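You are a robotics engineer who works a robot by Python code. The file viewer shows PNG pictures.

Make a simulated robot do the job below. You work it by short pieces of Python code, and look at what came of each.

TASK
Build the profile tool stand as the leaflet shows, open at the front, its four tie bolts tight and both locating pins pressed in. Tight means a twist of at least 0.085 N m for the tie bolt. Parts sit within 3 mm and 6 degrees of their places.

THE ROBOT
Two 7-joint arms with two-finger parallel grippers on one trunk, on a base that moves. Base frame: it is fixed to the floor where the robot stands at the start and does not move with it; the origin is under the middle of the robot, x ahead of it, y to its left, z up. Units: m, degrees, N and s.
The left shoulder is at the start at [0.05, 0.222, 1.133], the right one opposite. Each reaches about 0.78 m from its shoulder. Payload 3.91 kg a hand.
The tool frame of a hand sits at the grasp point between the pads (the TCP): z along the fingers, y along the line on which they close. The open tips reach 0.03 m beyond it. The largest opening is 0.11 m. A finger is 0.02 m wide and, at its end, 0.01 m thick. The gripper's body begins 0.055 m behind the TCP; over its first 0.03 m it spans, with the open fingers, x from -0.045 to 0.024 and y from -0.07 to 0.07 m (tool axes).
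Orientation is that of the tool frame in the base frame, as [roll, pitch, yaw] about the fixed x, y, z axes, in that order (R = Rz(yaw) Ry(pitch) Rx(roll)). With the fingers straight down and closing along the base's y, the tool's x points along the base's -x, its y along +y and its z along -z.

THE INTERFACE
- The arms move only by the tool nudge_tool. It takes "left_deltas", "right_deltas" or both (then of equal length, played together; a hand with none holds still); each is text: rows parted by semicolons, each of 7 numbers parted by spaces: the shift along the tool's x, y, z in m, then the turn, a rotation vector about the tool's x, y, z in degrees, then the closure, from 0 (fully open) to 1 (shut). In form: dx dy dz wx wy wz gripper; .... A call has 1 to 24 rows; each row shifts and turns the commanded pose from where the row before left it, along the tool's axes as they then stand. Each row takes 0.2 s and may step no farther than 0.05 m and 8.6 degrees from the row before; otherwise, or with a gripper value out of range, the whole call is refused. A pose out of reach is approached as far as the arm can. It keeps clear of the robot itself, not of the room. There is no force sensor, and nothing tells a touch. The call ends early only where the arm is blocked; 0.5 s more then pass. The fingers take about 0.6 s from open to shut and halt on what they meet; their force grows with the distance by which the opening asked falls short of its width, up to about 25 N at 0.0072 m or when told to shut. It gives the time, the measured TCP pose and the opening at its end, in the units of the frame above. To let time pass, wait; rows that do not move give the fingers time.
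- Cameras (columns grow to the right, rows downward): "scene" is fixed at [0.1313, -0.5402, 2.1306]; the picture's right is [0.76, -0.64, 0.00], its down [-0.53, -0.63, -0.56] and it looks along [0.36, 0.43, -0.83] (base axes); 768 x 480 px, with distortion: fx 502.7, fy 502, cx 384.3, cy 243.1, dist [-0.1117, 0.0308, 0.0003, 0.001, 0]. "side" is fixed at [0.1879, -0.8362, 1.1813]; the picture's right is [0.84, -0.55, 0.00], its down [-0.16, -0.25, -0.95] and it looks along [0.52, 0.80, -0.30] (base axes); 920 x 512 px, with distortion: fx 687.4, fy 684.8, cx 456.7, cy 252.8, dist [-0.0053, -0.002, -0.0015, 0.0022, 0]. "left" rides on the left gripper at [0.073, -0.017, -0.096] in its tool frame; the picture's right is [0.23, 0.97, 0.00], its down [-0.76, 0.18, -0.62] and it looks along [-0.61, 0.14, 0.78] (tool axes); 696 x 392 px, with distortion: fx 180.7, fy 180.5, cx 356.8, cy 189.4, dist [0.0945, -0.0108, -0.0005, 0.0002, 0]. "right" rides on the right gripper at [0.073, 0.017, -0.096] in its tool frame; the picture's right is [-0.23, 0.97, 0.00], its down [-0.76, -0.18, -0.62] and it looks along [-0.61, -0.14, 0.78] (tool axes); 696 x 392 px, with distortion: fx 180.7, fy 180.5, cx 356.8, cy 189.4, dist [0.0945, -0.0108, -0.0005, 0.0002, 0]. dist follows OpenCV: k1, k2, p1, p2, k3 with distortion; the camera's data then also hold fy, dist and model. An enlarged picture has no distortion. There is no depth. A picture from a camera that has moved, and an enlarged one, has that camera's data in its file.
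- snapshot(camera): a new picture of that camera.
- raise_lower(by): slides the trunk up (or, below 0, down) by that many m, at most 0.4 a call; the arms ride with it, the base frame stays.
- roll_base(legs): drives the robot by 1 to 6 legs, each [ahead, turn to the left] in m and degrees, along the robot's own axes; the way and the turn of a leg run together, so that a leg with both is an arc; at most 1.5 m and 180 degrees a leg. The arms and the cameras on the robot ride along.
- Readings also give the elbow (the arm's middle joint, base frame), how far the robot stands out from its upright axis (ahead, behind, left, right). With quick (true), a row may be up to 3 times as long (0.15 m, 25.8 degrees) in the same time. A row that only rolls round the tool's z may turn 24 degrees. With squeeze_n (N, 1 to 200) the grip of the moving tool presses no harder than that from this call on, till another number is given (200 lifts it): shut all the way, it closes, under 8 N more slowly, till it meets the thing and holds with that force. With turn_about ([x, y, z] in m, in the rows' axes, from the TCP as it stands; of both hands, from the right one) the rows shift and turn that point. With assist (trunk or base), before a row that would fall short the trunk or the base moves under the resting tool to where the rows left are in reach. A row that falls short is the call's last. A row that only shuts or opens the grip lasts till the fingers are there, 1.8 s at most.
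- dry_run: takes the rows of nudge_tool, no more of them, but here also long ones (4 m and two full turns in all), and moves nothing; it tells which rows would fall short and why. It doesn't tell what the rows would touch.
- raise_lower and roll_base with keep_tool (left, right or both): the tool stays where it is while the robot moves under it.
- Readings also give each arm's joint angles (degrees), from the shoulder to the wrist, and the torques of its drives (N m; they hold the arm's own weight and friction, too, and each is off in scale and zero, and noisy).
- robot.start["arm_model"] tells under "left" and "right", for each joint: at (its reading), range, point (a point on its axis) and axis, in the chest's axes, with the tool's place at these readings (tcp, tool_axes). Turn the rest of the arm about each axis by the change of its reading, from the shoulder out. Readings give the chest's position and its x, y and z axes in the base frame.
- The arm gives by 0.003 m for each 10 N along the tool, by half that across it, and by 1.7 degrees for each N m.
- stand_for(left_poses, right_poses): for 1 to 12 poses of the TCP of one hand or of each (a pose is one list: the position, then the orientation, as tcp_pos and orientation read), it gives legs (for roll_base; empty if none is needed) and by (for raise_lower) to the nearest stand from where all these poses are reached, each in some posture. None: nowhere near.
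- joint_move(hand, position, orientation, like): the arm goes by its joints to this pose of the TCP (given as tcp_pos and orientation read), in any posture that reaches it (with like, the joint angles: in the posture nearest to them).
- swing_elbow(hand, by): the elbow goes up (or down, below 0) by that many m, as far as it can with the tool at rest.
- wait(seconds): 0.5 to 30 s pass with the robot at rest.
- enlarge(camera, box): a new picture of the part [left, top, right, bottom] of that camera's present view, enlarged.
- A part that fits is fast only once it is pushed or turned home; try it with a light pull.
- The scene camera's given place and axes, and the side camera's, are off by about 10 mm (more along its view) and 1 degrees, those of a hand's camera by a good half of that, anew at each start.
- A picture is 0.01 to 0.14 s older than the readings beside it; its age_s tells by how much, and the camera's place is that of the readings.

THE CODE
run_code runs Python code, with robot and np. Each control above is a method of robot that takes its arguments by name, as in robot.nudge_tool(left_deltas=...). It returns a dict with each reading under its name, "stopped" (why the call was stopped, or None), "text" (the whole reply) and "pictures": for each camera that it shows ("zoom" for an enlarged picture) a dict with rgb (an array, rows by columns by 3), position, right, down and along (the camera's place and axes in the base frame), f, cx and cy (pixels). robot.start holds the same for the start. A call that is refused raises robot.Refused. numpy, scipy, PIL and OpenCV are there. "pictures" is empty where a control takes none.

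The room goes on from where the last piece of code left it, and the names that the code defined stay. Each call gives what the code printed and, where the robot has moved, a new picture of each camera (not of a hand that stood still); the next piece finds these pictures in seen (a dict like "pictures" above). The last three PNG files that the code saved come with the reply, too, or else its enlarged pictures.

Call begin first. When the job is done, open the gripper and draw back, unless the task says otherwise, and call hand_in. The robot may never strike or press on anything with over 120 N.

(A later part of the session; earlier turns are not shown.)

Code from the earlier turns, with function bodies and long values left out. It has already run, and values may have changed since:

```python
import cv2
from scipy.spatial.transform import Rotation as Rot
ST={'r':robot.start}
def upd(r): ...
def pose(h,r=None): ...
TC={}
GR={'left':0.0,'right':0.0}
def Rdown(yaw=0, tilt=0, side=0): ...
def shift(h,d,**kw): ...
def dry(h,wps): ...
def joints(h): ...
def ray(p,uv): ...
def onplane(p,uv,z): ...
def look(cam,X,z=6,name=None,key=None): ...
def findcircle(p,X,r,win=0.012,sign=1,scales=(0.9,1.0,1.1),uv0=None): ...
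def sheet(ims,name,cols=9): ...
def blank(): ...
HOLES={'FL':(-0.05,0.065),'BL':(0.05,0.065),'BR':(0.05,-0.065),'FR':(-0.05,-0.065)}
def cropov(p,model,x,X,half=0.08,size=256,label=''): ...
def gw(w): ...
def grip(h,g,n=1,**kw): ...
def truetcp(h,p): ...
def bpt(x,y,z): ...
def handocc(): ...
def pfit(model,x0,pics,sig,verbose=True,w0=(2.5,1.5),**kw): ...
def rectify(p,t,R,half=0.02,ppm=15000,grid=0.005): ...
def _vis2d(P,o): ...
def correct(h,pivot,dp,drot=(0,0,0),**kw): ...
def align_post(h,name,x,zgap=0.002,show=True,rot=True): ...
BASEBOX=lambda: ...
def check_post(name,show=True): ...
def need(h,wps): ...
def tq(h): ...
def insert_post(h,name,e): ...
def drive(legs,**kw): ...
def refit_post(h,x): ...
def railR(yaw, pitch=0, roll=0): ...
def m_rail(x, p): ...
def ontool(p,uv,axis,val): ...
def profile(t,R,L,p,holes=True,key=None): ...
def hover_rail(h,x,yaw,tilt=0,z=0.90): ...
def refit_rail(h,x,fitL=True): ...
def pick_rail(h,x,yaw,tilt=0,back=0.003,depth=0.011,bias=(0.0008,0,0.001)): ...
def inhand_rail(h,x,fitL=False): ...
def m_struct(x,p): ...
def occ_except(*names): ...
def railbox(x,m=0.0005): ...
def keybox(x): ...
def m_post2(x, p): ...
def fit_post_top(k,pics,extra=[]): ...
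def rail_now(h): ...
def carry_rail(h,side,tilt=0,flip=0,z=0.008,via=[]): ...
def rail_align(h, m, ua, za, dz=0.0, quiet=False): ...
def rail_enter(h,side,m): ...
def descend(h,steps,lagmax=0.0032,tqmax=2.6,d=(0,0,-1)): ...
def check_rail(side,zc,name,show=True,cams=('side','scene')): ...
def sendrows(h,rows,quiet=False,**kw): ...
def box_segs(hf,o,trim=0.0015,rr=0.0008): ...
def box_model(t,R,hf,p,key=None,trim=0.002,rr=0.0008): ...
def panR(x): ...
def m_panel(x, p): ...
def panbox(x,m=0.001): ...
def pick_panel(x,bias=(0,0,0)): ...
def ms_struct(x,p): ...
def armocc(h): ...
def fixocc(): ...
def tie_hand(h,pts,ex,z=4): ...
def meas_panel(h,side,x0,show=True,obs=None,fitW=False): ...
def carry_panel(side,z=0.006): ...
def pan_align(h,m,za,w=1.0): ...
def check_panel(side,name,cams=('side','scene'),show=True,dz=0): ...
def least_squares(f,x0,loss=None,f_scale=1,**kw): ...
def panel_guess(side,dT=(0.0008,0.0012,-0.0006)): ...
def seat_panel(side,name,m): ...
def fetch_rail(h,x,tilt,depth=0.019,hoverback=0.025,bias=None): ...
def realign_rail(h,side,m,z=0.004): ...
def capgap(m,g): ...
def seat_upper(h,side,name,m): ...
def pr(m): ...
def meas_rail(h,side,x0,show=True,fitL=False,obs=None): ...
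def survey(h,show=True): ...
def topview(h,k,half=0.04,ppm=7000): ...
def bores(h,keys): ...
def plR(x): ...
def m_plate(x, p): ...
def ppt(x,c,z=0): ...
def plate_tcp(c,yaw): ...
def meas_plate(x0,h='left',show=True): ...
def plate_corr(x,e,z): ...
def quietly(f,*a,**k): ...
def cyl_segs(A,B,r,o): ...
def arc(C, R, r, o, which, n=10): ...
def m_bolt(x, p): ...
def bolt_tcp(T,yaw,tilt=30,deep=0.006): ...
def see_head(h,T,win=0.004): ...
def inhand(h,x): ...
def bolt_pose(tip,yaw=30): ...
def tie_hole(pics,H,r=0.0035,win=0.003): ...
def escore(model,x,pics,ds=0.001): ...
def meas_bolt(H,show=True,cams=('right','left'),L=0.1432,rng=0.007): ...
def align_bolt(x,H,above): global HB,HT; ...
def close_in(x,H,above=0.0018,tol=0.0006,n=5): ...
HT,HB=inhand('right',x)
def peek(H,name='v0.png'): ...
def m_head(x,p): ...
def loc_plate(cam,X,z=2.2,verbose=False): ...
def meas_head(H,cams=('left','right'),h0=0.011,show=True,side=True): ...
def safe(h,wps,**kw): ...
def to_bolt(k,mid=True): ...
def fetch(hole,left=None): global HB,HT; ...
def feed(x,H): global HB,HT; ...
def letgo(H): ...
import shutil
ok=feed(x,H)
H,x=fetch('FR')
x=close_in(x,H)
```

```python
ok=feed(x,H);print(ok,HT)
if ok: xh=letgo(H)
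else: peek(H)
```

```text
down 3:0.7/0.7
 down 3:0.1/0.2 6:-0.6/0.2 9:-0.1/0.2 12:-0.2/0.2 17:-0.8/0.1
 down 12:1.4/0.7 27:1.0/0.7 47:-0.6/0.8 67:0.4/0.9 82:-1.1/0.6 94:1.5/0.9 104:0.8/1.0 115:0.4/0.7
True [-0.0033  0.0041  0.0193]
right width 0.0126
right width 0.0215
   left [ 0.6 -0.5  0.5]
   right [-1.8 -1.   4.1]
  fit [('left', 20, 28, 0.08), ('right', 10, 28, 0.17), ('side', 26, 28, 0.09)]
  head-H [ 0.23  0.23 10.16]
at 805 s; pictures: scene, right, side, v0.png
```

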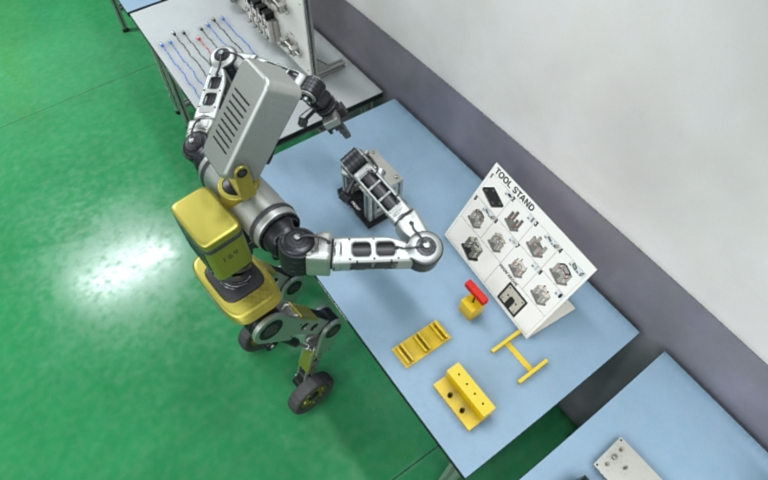

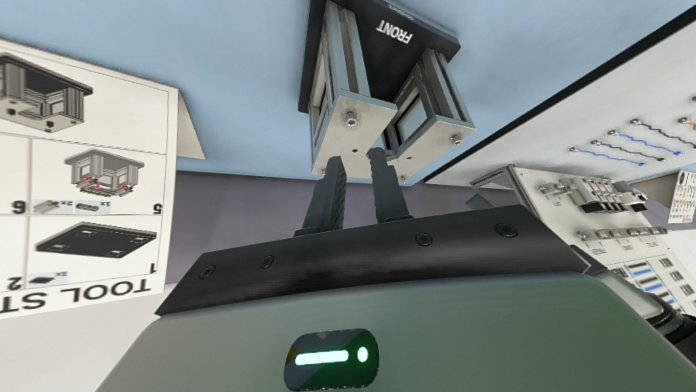

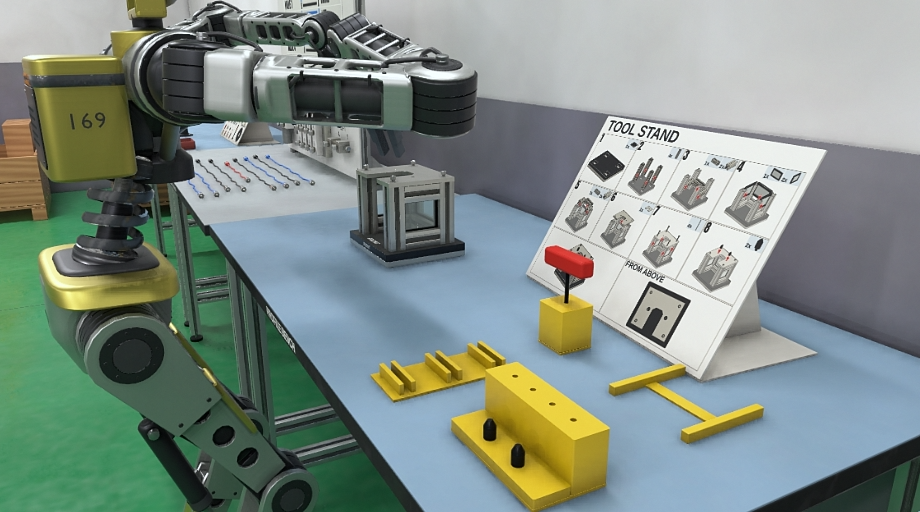

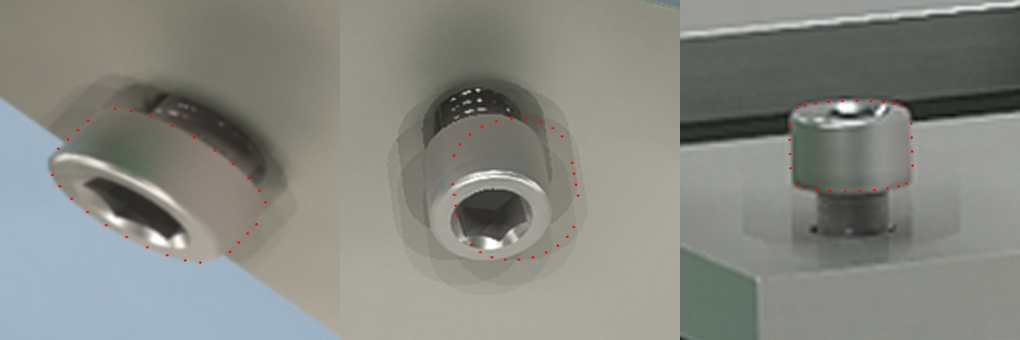

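```python
HP={k:bpt(*v,0.124)+[0.0002,0.0002,0] for k,v in HOLES.items()}
safe('right',[(HP['FR']+[0,0,0.028+0.03],Rdown(30,0))],step=0.02,ang=6)
print(joints('right'));print(ST['r']['text'][-900:])
def roll(h,deg,per=24,g=None,**kw):
    n=max(1,int(np.ceil(abs(deg)/per-1e-9)));g=GR[h] if g is None else g
    return sendrows(h,[[0,0,0,0,0,deg/n,g]]*n,quiet=True,**kw)
def j7(h='right'): return float(np.array(joints(h))[6])
for d in [10,10,10,3,3,3,3,-10,-10,-10,-3,-3,-3,-3]:
    roll('right',d);print(d,round(j7(),1),tq('right')[6],[round(upd(robot.wait(seconds=0.5))['right_joint torques'][6],3) for i in range(2)])
blank()
```

```text
[  88.9   28.6  -77.   107.2   92.7 -102.1   50.5]
clock: 807.0
left_tcp_pos: [0.7885, 0.4198, 1.0358]
left_orientation: [179.9, 25.0, 150.0]
left_width: 0.0001
left_joint angles: [109.8, 44.3, -100.2, 114.7, -91.6, 68.1, -139.6]
left_joint torques: [10.5, -0.92, 5.67, -0.58, -0.32, -0.34, 0.09]
left_elbow: [0.5869, 0.7189, 1.2145]
right_tcp_pos: [0.7358, 0.2296, 1.0116]
right_orientation: [-180.0, 0.3, -149.7]
right_width: 0.0215
right_joint angles: [88.9, 28.6, -77.0, 107.2, 92.7, -102.1, 50.5]
right_joint torques: [16.33, -0.41, 4.37, -1.04, -0.02, 0.11, -0.02]
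right_elbow: [0.6687, -0.0463, 1.1418]
right joints allow a turn about the tool's z of: [120.0, -220.0]
trunk travel left (down, up): [-0.377, 0.105]
robot x, y, heading: [0.3389, 0.2919, 2.0]
stands out: [0.483, 0.293, 0.479, 0.409]
chest position: [0.3383, 0.292, 1.1404]
chest axes: [[0.9994, 0.0335, 0.0], [-0.0335, 0.9994, 0.0001], [0.0, -0.0001, 1.0]]
10 60.6 0.05 [-0.02, 0.01]
10 70.5 0.02 [-0.02, 0.0]
10 80.3 0.01 [-0.01, 0.0]
3 83.2 -0.01 [-0.01, 0.0]
3 86.1 -0.01 [0.0, 0.01]
3 89.1 0.0 [0.01, 0.01]
3 92.2 -0.02 [-0.02, 0.02]
-10 82.6 0.02 [0.05, 0.01]
-10 72.4 -0.02 [0.05, 0.0]
-10 62.3 0.01 [0.04, 0.02]
-3 59.6 0.01 [0.02, 0.01]
-3 56.7 0.05 [0.02, 0.01]
-3 53.5 0.05 [0.03, 0.02]
-3 50.7 -0.01 [0.02, 0.0]
at 828 s; pictures: scene, right, side, a.png
```

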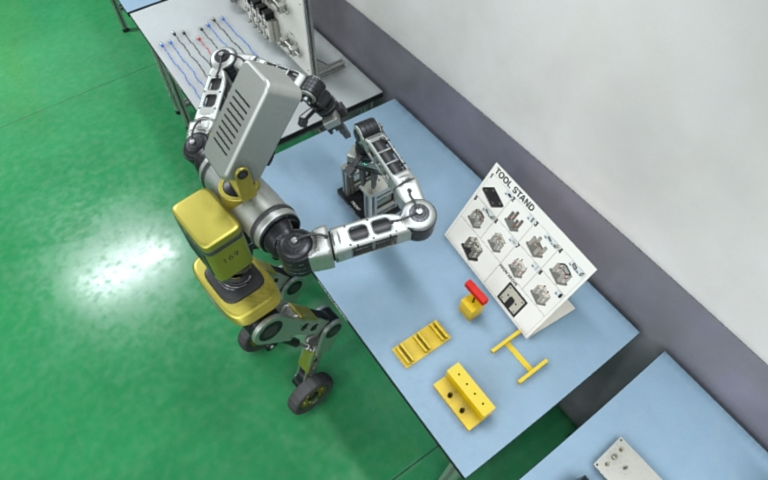

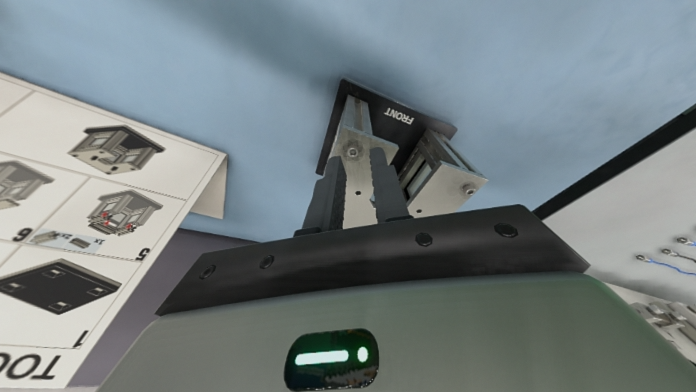

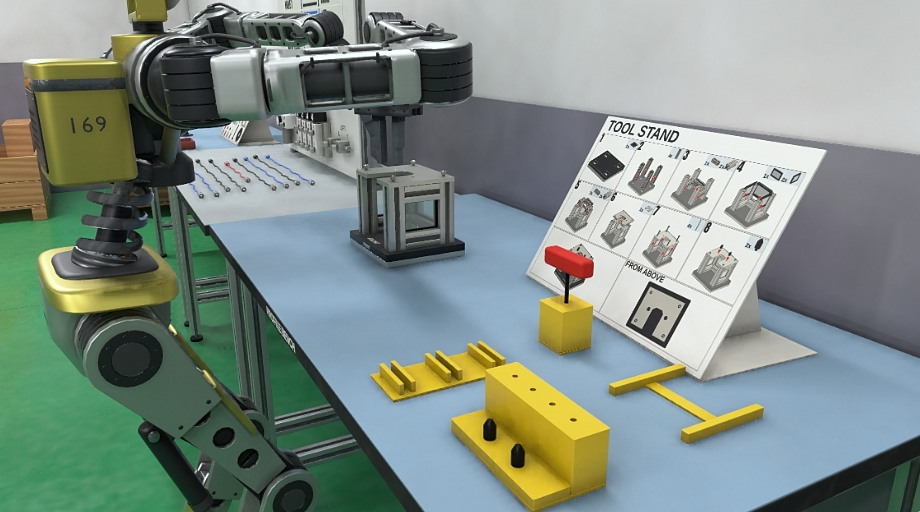

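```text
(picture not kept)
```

```python
def head_rel(T,win=0.004,r=0.0048):
    # head top centre in the tool frame, at the nominal height
    p=look('right',T,6);t,R=truetcp('right',p);R=R if hasattr(R,'inv') else Rot.from_matrix(R)
    uv,sc,s,e=findcircle(p,T,0.003,win,scales=(0.92,1.0,1.08));o,d=ray(p,uv);o=R.inv().apply(o-t);d=R.inv().apply(d)
    zt=TC['right'][0][2]-T[2];q=o+d*(zt-o[2])/d[2]
    im=p['rgb'].copy()
    for k in uv+e: cv2.circle(im,tuple(np.round(k).astype(int)),1,(255,0,0),-1)
    u,v=np.round(uv).astype(int);im=cv2.getRectSubPix(im,(300,300),(float(u),float(v)))
    return q,im,sc
def centre_fit(obs):
    A=[];b=[]
    for q,R in obs:
        M=R.as_matrix()[:2,:2];A.append(np.c_[np.eye(2),M]);b.append(M@q[:2])
    A=np.vstack(A);b=np.concatenate(b);s=np.linalg.lstsq(A,b,rcond=None)[0];return s,(b-A@s).reshape(-1,2)
K='FR';T=HP[K]+[0,0,0.0101]
descend('right',[0.012,0.008,0.004])
obs=[];ims=[]
for d in [0,-72,-72,-71]:
    if d: roll('right',d)
    q,im,sc=head_rel(T);obs.append((q,TC['right'][1]));ims.append(im);print(round(j7()),np.round(q*1000,2),round(sc,1),np.round((pose('right')[0]-TC['right'][0])*1000,1))
s,res=centre_fit(obs);print(np.round(s*1000,2),np.round(res*1000,2))
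sheet(ims,'v0.png',4)
sheet([cv2.resize(look(c,T,6)['rgb'],(696,390)) for c in('left','side')],'v1.png',2)
```

```text
down 12:-1.5/0.7 20:0.5/0.4 24:-0.5/0.5
51 [ 0.87 -2.69 23.9 ] 3.0 [-1.4  2.8  1. ]
-22 [ 5.02 -0.91 23.9 ] 6.2 [-1.2  2.9  0.8]
-94 [ 4.53  3.9  23.9 ] 2.7 [-1.1  2.8  1.3]
-165 [-0.64  4.14 23.9 ] 3.8 [-1.4  2.5  0.7]
[ 2.41 -3.12  1.46  0.93] [[-0.09  0.29]
 [ 0.13  0.02]
 [ 0.34 -0.16]
 [-0.38 -0.14]]
at 834 s; pictures: scene, right, side, v0.png, v1.png
```

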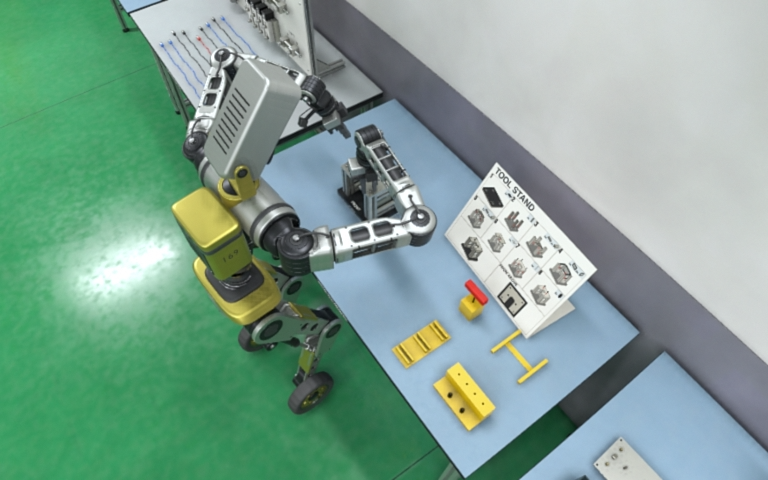

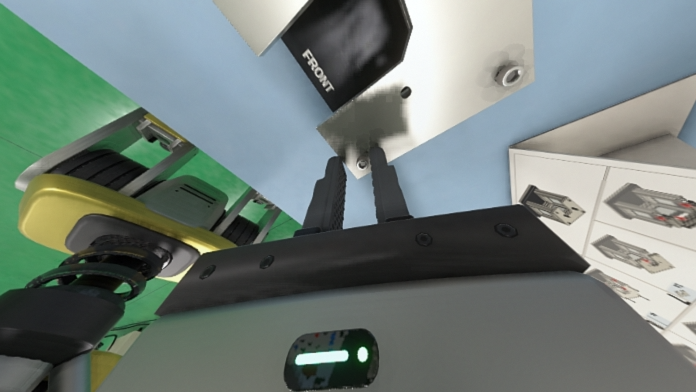

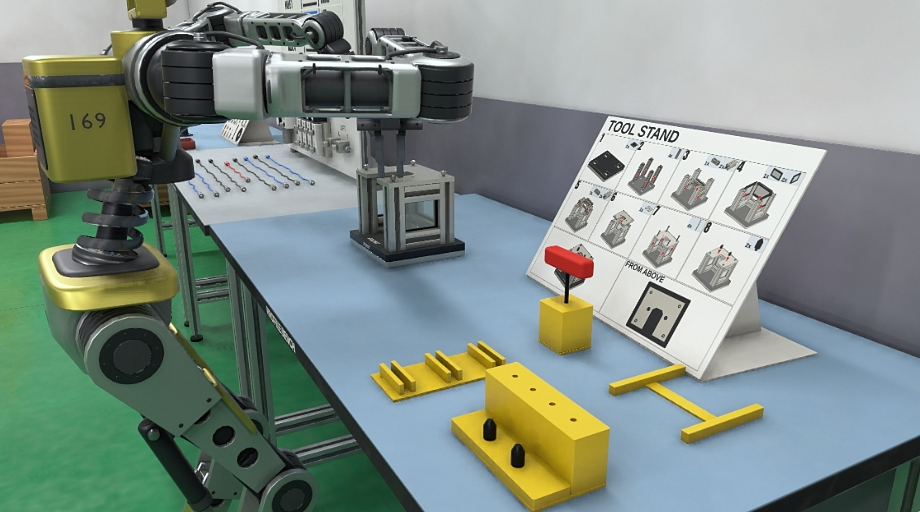

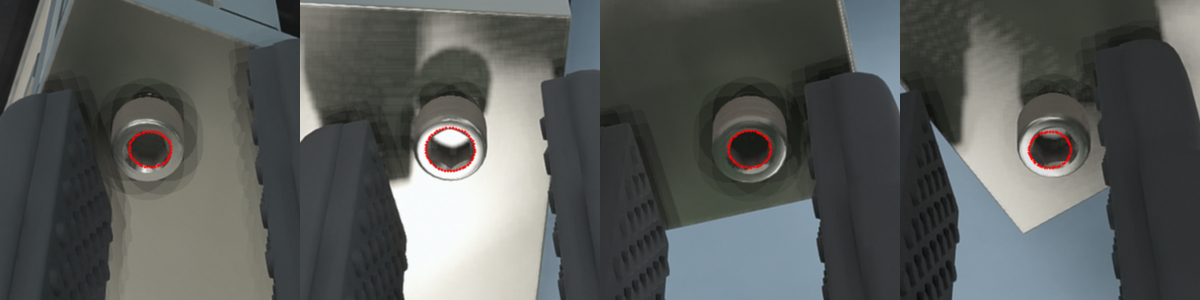

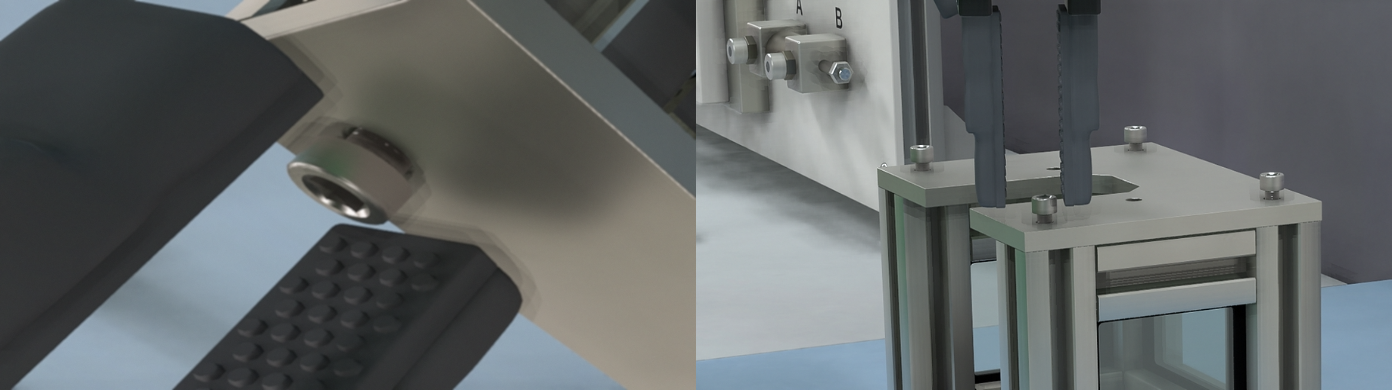

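```python
def servo(h,target,tol=0.0005,n=6,gain=0.7,verbose=True):
    for i in range(n):
        e=target-pose(h)[0]
        if np.linalg.norm(e)<tol: break
        shift(h,e*(1.0 if i==0 else gain),step=0.003,quiet=True)
    if verbose: print('  servo',i,np.round((target-pose(h)[0])*1000,1))
tgt=pose('right')[0]+np.r_[s[:2],-0.004];servo('right',tgt)
def survey(T,ds,show=True):
    obs=[];ims=[];ps=[]
    for d in ds:
        if d: roll('right',d)
        q,im,sc=head_rel(T);obs.append((q,TC['right'][1]));ims.append(im);ps.append(pose('right')[0])
    s,res=centre_fit(obs);print('  head-axis',np.round(s[:2]*1000,2),'bias',np.round(s[2:]*1000,2),'res',round(abs(res).max()*1000,2),'reading',np.round(np.mean(ps,0),4),np.round(np.std(ps,0)*1000,1))
    if show: sheet(ims,'v0.png',4)
    return s,np.mean(ps,0)
s,pm=survey(T,[0,90,90,-180])
sheet([cv2.resize(look(c,T,6)['rgb'],(696,390)) for c in('left','side')],'v1.png',2)
```

```text
servo 5 [1.  0.8 1.1]
  head-axis [ 0.51 -0.4 ] bias [1.54 1.06] res 0.38 reading [0.7372 0.2266 0.9813] [0.2 0.1 0.3]
at 842 s; pictures: scene, right, side, v0.png, v1.png
```

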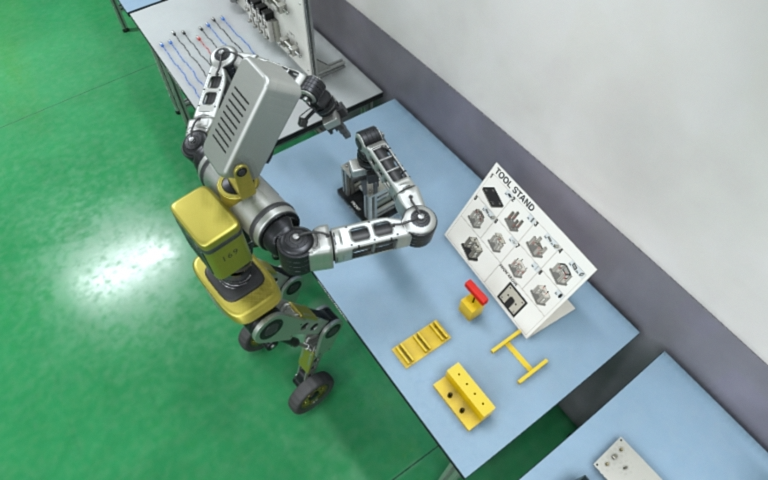

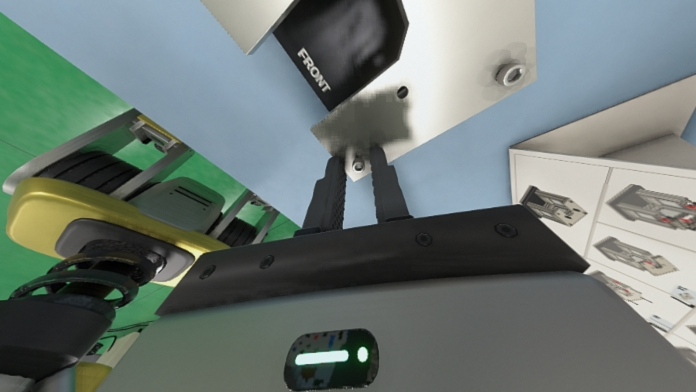

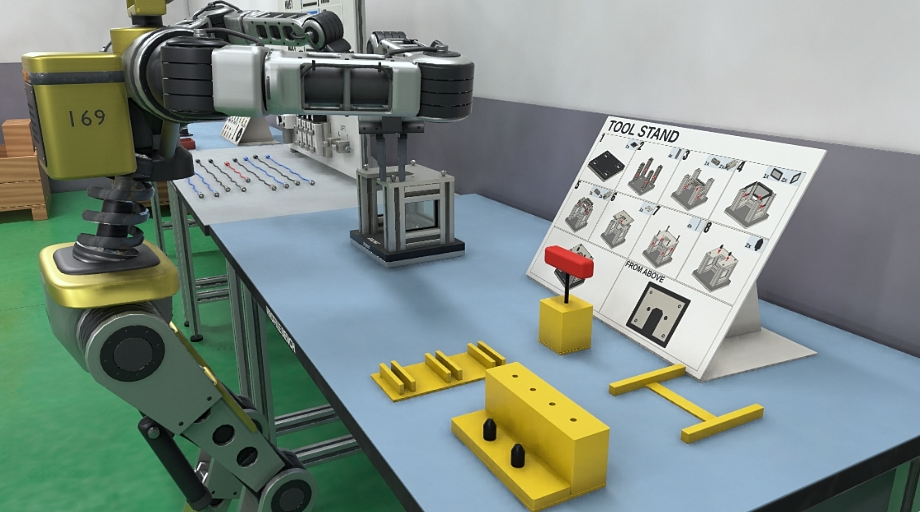

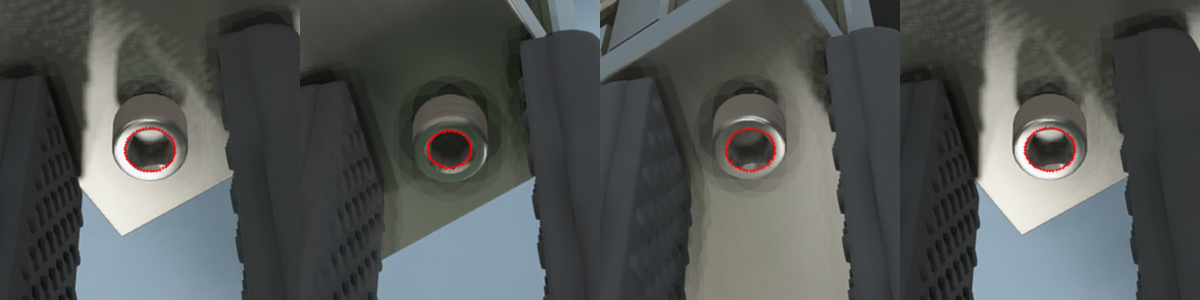

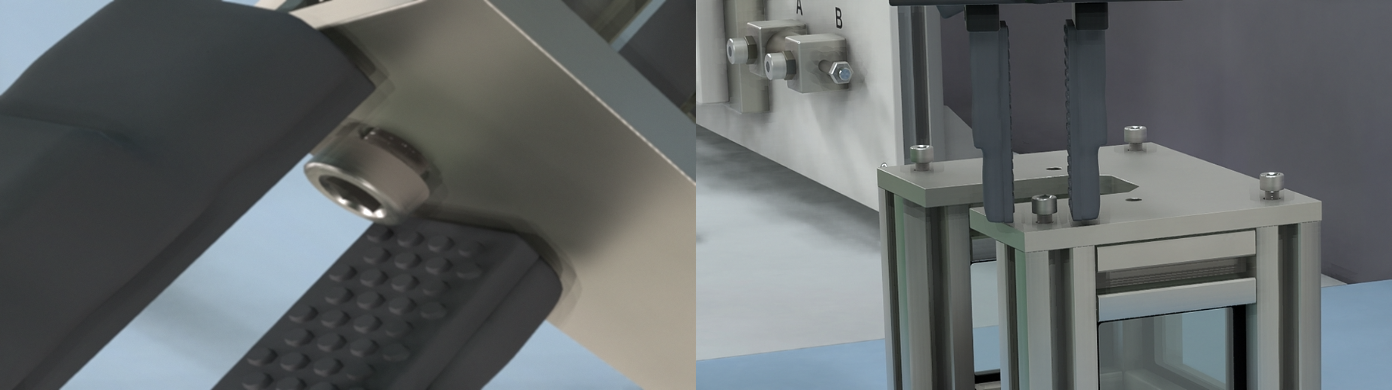

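```python
print(j7());b=tq('right').copy();p0=pose('right')[0]
grip('right',gw(0.014));grip('right',1.0,squeeze_n=10);upd(robot.wait(seconds=0.6));print(ST['r']['right_width'],np.round(tq('right')-b,2),np.round((pose('right')[0]-p0)*1000,1))
for i in range(5):
    roll('right',66);print(round(j7()),np.round(tq('right')-b,2),np.round((pose('right')[0]-p0)*1000,1),ST['r']['right_width'])
    if tq('right')[6]>0.15 or np.linalg.norm((tq('right')-b)[:4])>5: break
grip('right',gw(0.02))
roll('right',-330)
xh=meas_head(HP[K],cams=('left',))
```

```text
-165.4
right width 0.0134
right width 0.0092
0.0092 [-0.54 -0.2  -0.11  1.05  0.33  0.31  0.02] [1.1 1.  0.4]
-99 [ 0.13 -0.5  -0.44  1.36  0.3   0.4   0.07] [0.8 1.1 0.2] 0.0092
-33 [-0.56 -0.03  0.19  1.5   0.41  0.42  0.04] [1.  1.4 0. ] 0.0092
33 [-0.61  0.1   0.13  1.47  0.79  0.09  0.07] [ 1.3  1.3 -0.1] 0.0092
99 [-0.66  0.16  0.05  1.92  0.64  0.    0.05] [0.5 0.3 0.7] 0.0092
165 [ 0.1  -0.62  0.2   1.19  0.45  0.27  0.07] [0.4 0.2 0.6] 0.0092
right width 0.0205
   left [ 1.  -0.6  0.4]
  fit [('left', 14, 15, 0.07), ('side', 24, 28, 0.07)]
  head-H [-0.1  -0.13  9.24]
at 853 s; pictures: scene, side, v0.png
```

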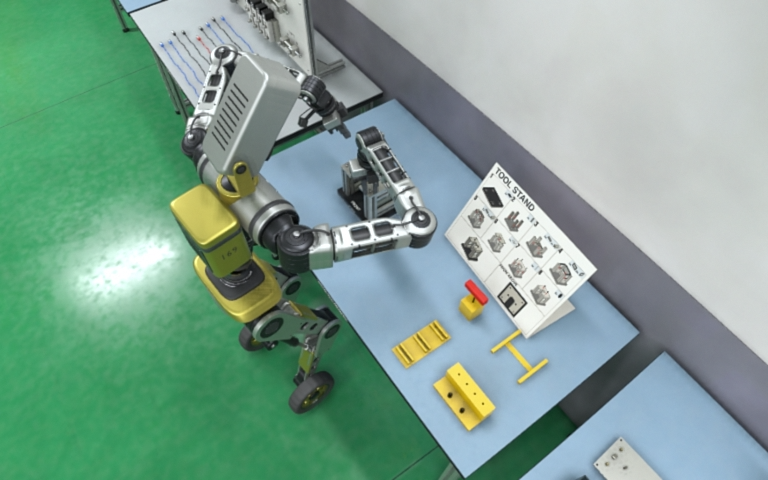

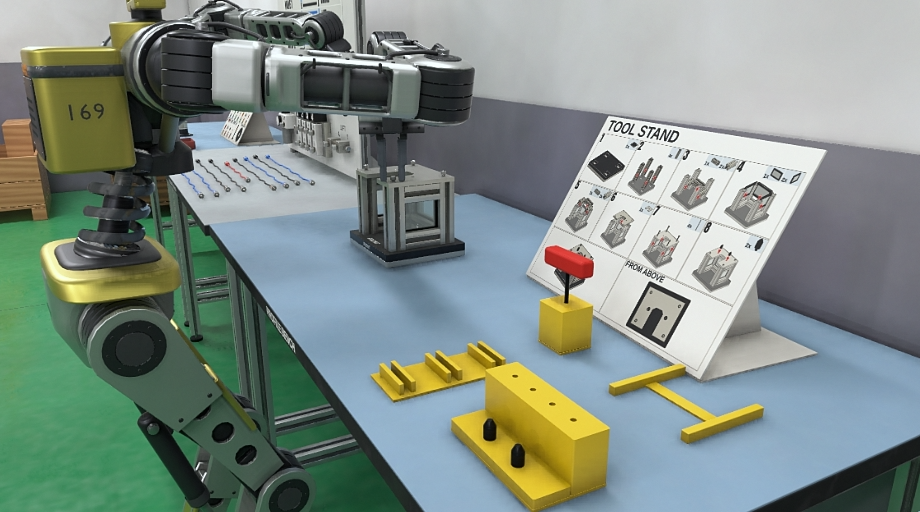

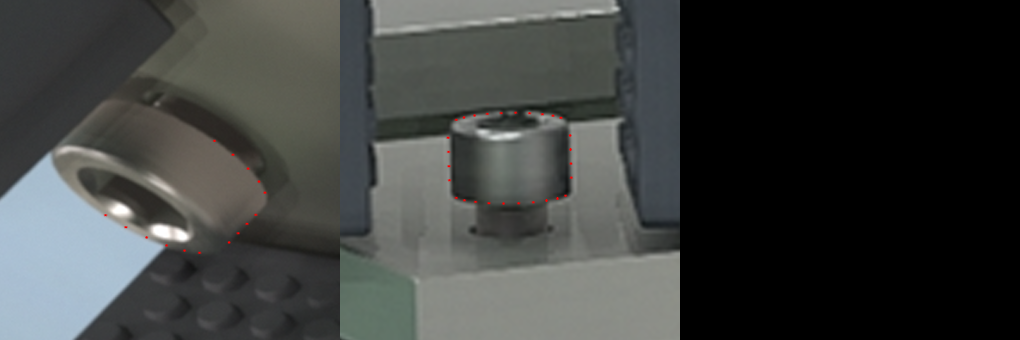

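```python
def tq7(n=1):
    v=[tq('right')[6]]+[upd(robot.wait(seconds=0.5))['right_joint torques'][6] for i in range(n-1)];return float(np.mean(v))
def head_z(K,show=True):
    H=HP[K];p=look('side',H,6);p['occ']=handocc()
    g=np.arange(0.005,0.012,0.0002);sc=[escore(m_head,H+[0,0,z],[p]) for z in g];z=g[int(np.argmax(sc))]
    x=pfit(m_head,H+[0,0,z],[p],[0.0005,0.0005,0.002],w0=(1.0,),verbose=False)
    head_z.ims.append(cropov(p,m_head,x,H+[0,0,0.005],0.014,300));return x[2]-H[2]
head_z.ims=[]
def stroke(K,deg=330,sq=10,chunk=110,lim=0.13):
    b=tq('right').copy();p0=pose('right')[0]
    grip_q(1.0,squeeze_n=sq);upd(robot.wait(seconds=0.5));log=[];done=0;ok=True
    assert 0.007<ST['r']['right_width']<0.0105,ST['r']['right_width']
    while done<deg-1e-6:
        d=min(chunk,deg-done);roll('right',d);done+=d;t=tq('right');f=np.linalg.norm((t-b)[:4]);log.append('%.2f/%.1f'%(t[6],f))
        if t[6]>lim or f>5: ok=False;break
    grip_q(gw(0.02));roll('right',-done)
    z=head_z(K);print('  stroke',done,' '.join(log),'head %.2f'%(z*1000),'reading',np.round(pose('right')[0],4));return z,ok
def grip_q(g,**kw): return sendrows('right',[[0,0,0,0,0,0,g]],quiet=True,**kw)
for i in range(3):
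    z,ok=stroke(K)
    if not ok: break
sheet(head_z.ims,'v0.png',4)
```

```text
stroke 330 0.04/1.7 -0.02/1.2 0.04/1.4 head 8.32 reading [0.737  0.2269 0.9812]
  stroke 330 0.05/1.4 0.05/1.6 0.05/1.6 head 7.83 reading [0.7383 0.2288 0.9819]
  stroke 330 0.06/1.0 0.04/1.0 0.05/1.9 head 5.14 reading [0.7384 0.2274 0.9821]
at 882 s; pictures: scene, side, v0.png
```

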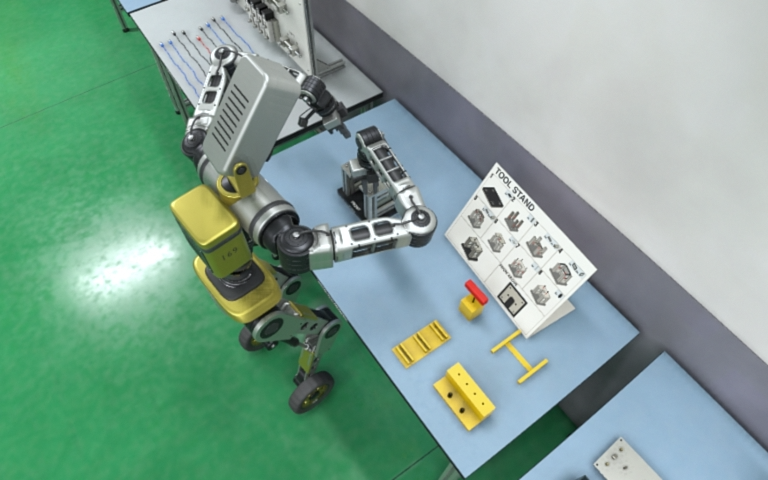

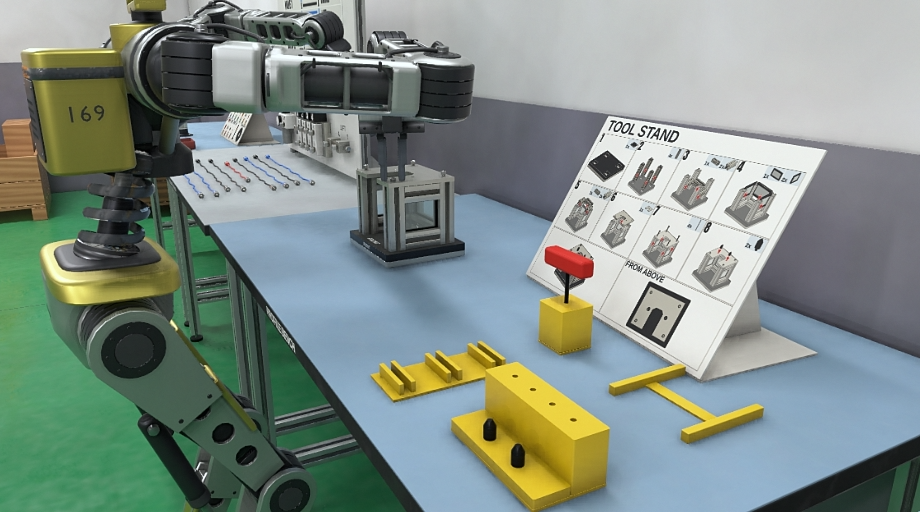

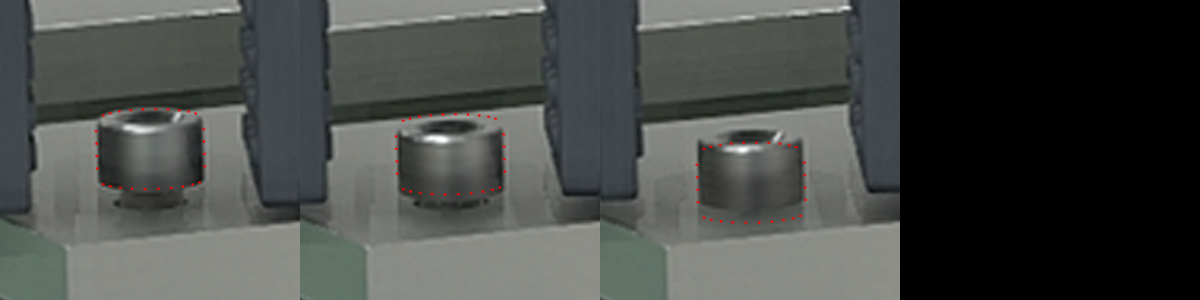

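```python
print('zero',round(tq7(6),3))
grip_q(1.0,squeeze_n=10);upd(robot.wait(seconds=0.5));print(ST['r']['right_width'])
roll('right',96);done=96;print(done,round(tq7(3),3))
hi=0
while done<300:
    roll('right',16);done+=16;t=tq7(3);print(done,round(t,3),ST['r']['right_width'],end=' | ')
    if t>0.075: hi+=1
    if hi>=3 or t>0.2: break
sheet([cv2.resize(look(c,T,6)['rgb'],(620,348)) for c in('right','left','side')],'v0.png',3)
```

```text
zero 0.015
0.0092
96 0.003
112 0.003 0.0088 | 128 -0.017 0.0092 | 144 0.043 0.0093 | 160 0.043 0.0094 | 176 0.03 0.0092 | 192 0.037 0.0089 | 208 0.04 0.0094 | 224 0.01 0.0094 | 240 0.023 0.0089 | 256 -0.007 0.0088 | 272 0.023 0.0093 | 288 0.0 0.0093 | 304 0.01 0.0089 |
at 909 s; pictures: scene, right, side, v0.png
```

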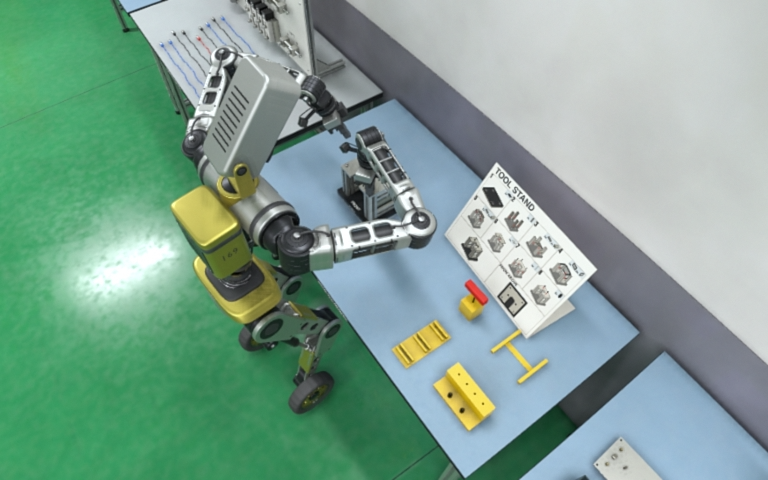

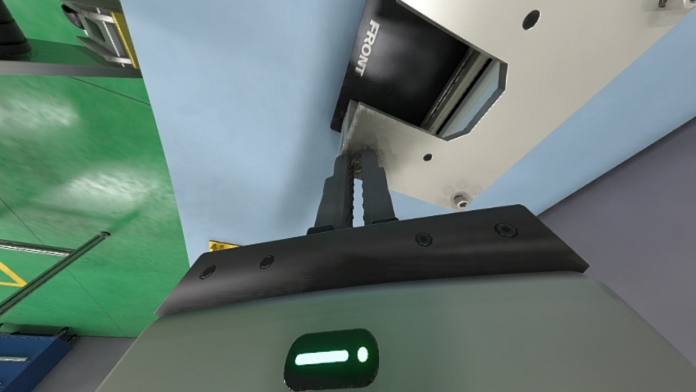

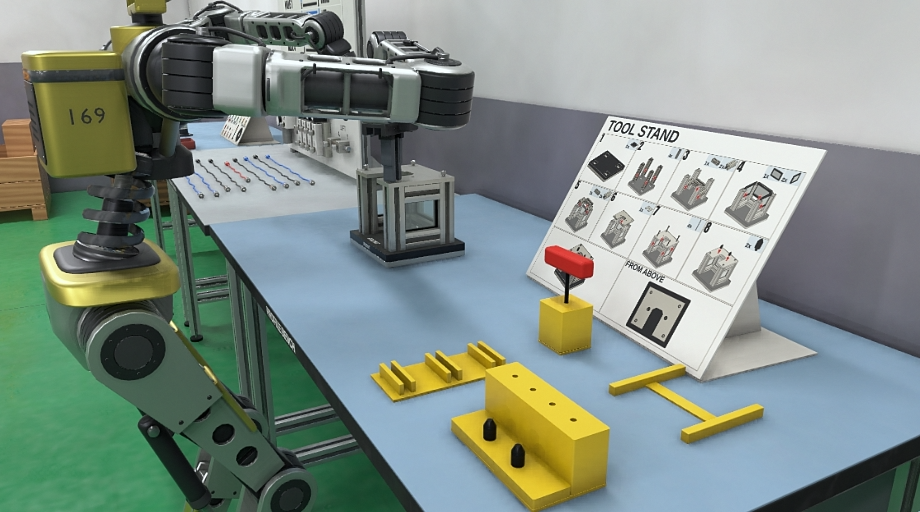

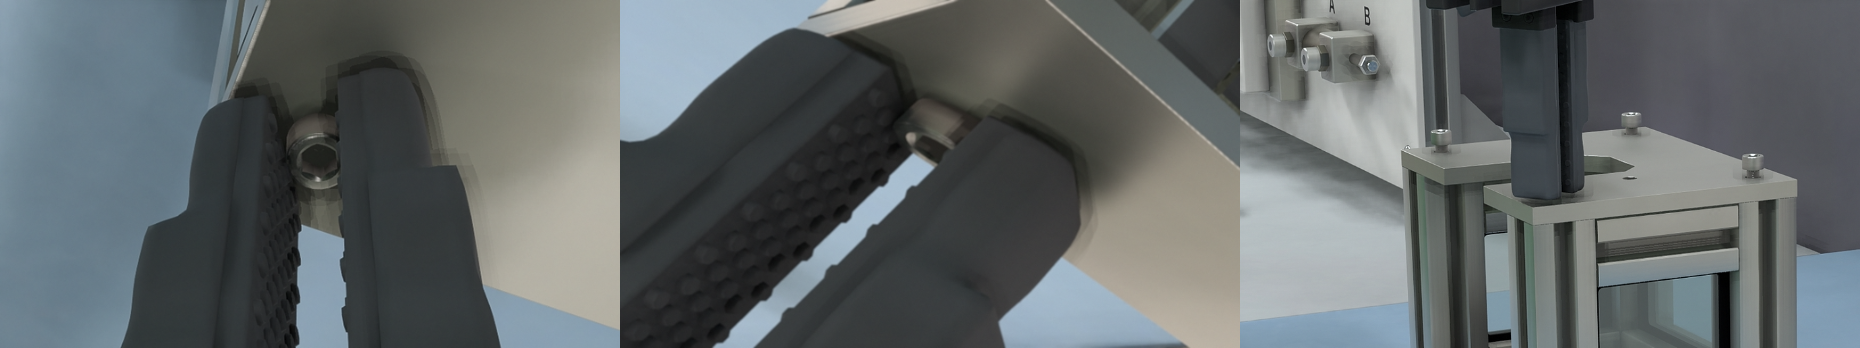

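```python
def hexview(K,hz=0.006,frame='world'):
    T=HP[K]+[0,0,hz];p=look('right',T,6)
    uv,sc,s,e=findcircle(p,T,0.003,0.003,scales=(0.92,1.0,1.08));X=onplane(p,uv,T[2])
    im=rectify(p,X,Rot.identity(),half=0.007,ppm=14000,grid=0);return im
grip_q(gw(0.02));roll('right',-200);print(j7())
ims=[hexview(K)]
grip_q(1.0,squeeze_n=10);upd(robot.wait(seconds=0.5));ims.append(hexview(K))
for i in range(7):
    roll('right',15);print(round(tq('right')[6],2),end=' ');ims.append(hexview(K))
sheet(ims,'v0.png',9)
```

```text
-61.3
0.04 -0.02 0.08 0.09 0.08 0.1 0.01
at 917 s; pictures: scene, right, side, v0.png
```

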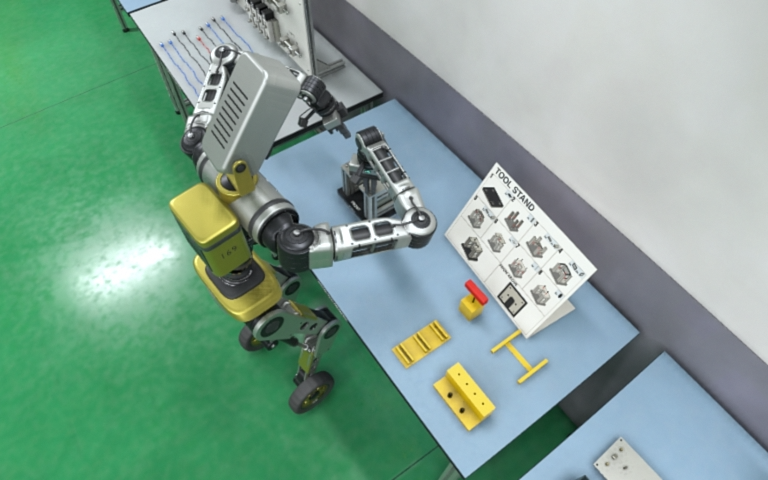

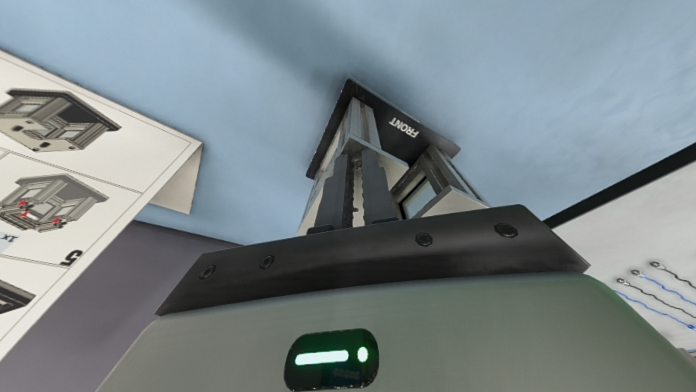

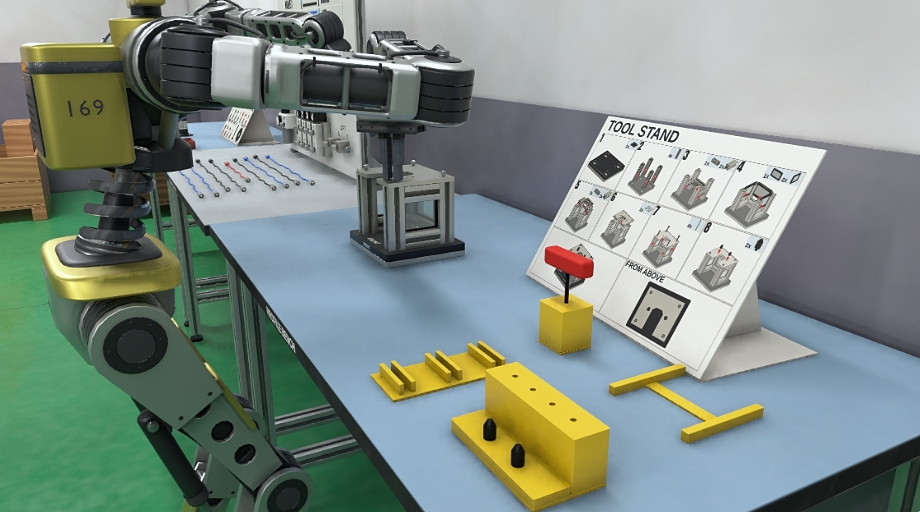

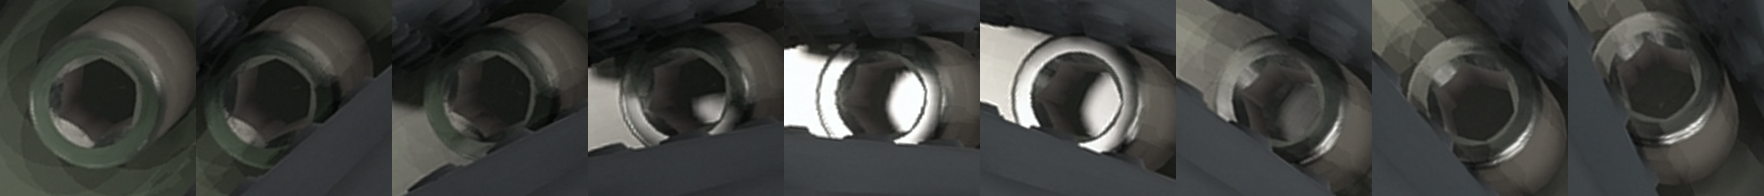

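```python
grip_q(gw(0.022));roll('right',45-j7());shift('right',[0,0,0.03],step=0.012,quiet=True)
xh=meas_head(HP[K]);shutil.copy('v0.png','v2.png')
print(ST['r']['chest position'])
safe('left',[(np.array([0.77,0.57,1.04]),Rdown(-20,25))])
def upright(R):
    f=R.apply([-1,0,0]);return Rdown(np.degrees(np.arctan2(f[1],f[0])),0)
def over_bolt(K):
    T=HP[K]+[0,0,0.0101]
    safe('right',[(HP[K]+[0,0,0.028+0.03],upright(TC['right'][1]))],step=0.025)
    assert descend('right',[0.013,0.008,0.004])
    j=j7();d=(-165-j)/3
    s,pm=survey(T,[0,d,d,d],show=False)
    tgt=np.r_[pm[:2]+s[:2],0.9817]
    for it in range(3):
        servo('right',tgt,tol=0.0007,n=4)
        s,pm=survey(T,[0,100,100,-200])
        if np.linalg.norm(s[:2])<0.0008 and abs(pm[2]-0.9817)<0.0007: break
        tgt=np.r_[pm[:2]+s[:2],0.9817]
    sheet([cv2.resize(look(c,T,6)['rgb'],(696,390)) for c in('left','side')],'v1.png',2)
K='BL';over_bolt(K)
```

```text
left [ 0.6 -0.1  0.7]
   right [ 0.9  1.1 -0.2]
  fit [('left', 17, 28, 0.13), ('right', 17, 28, 0.1), ('side', 20, 28, 0.1)]
  head-H [-0.03 -0.09  6.05]
[0.3381, 0.2915, 1.1454]
 down 13:-0.8/1.0 21:1.2/0.6 25:0.3/0.6
  head-axis [ 2.32 -2.42] bias [1.65 0.85] res 0.42 reading [0.8451 0.351  0.9873] [0.3 0.1 0.2]
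  servo 2 [-0.5 -0.   0.2]
  head-axis [ 0.57 -0.75] bias [1.58 0.61] res 0.49 reading [0.8478 0.349  0.9815] [0.5 0.4 0.2]
  servo 3 [-0.8  0.3 -0.6]
  head-axis [-0.39 -0.31] bias [1.51 0.91] res 0.49 reading [0.8488 0.3483 0.9812] [0.3 0.3 0.7]
at 943 s; pictures: scene, right, left, side, v2.png, v0.png, v1.png
```

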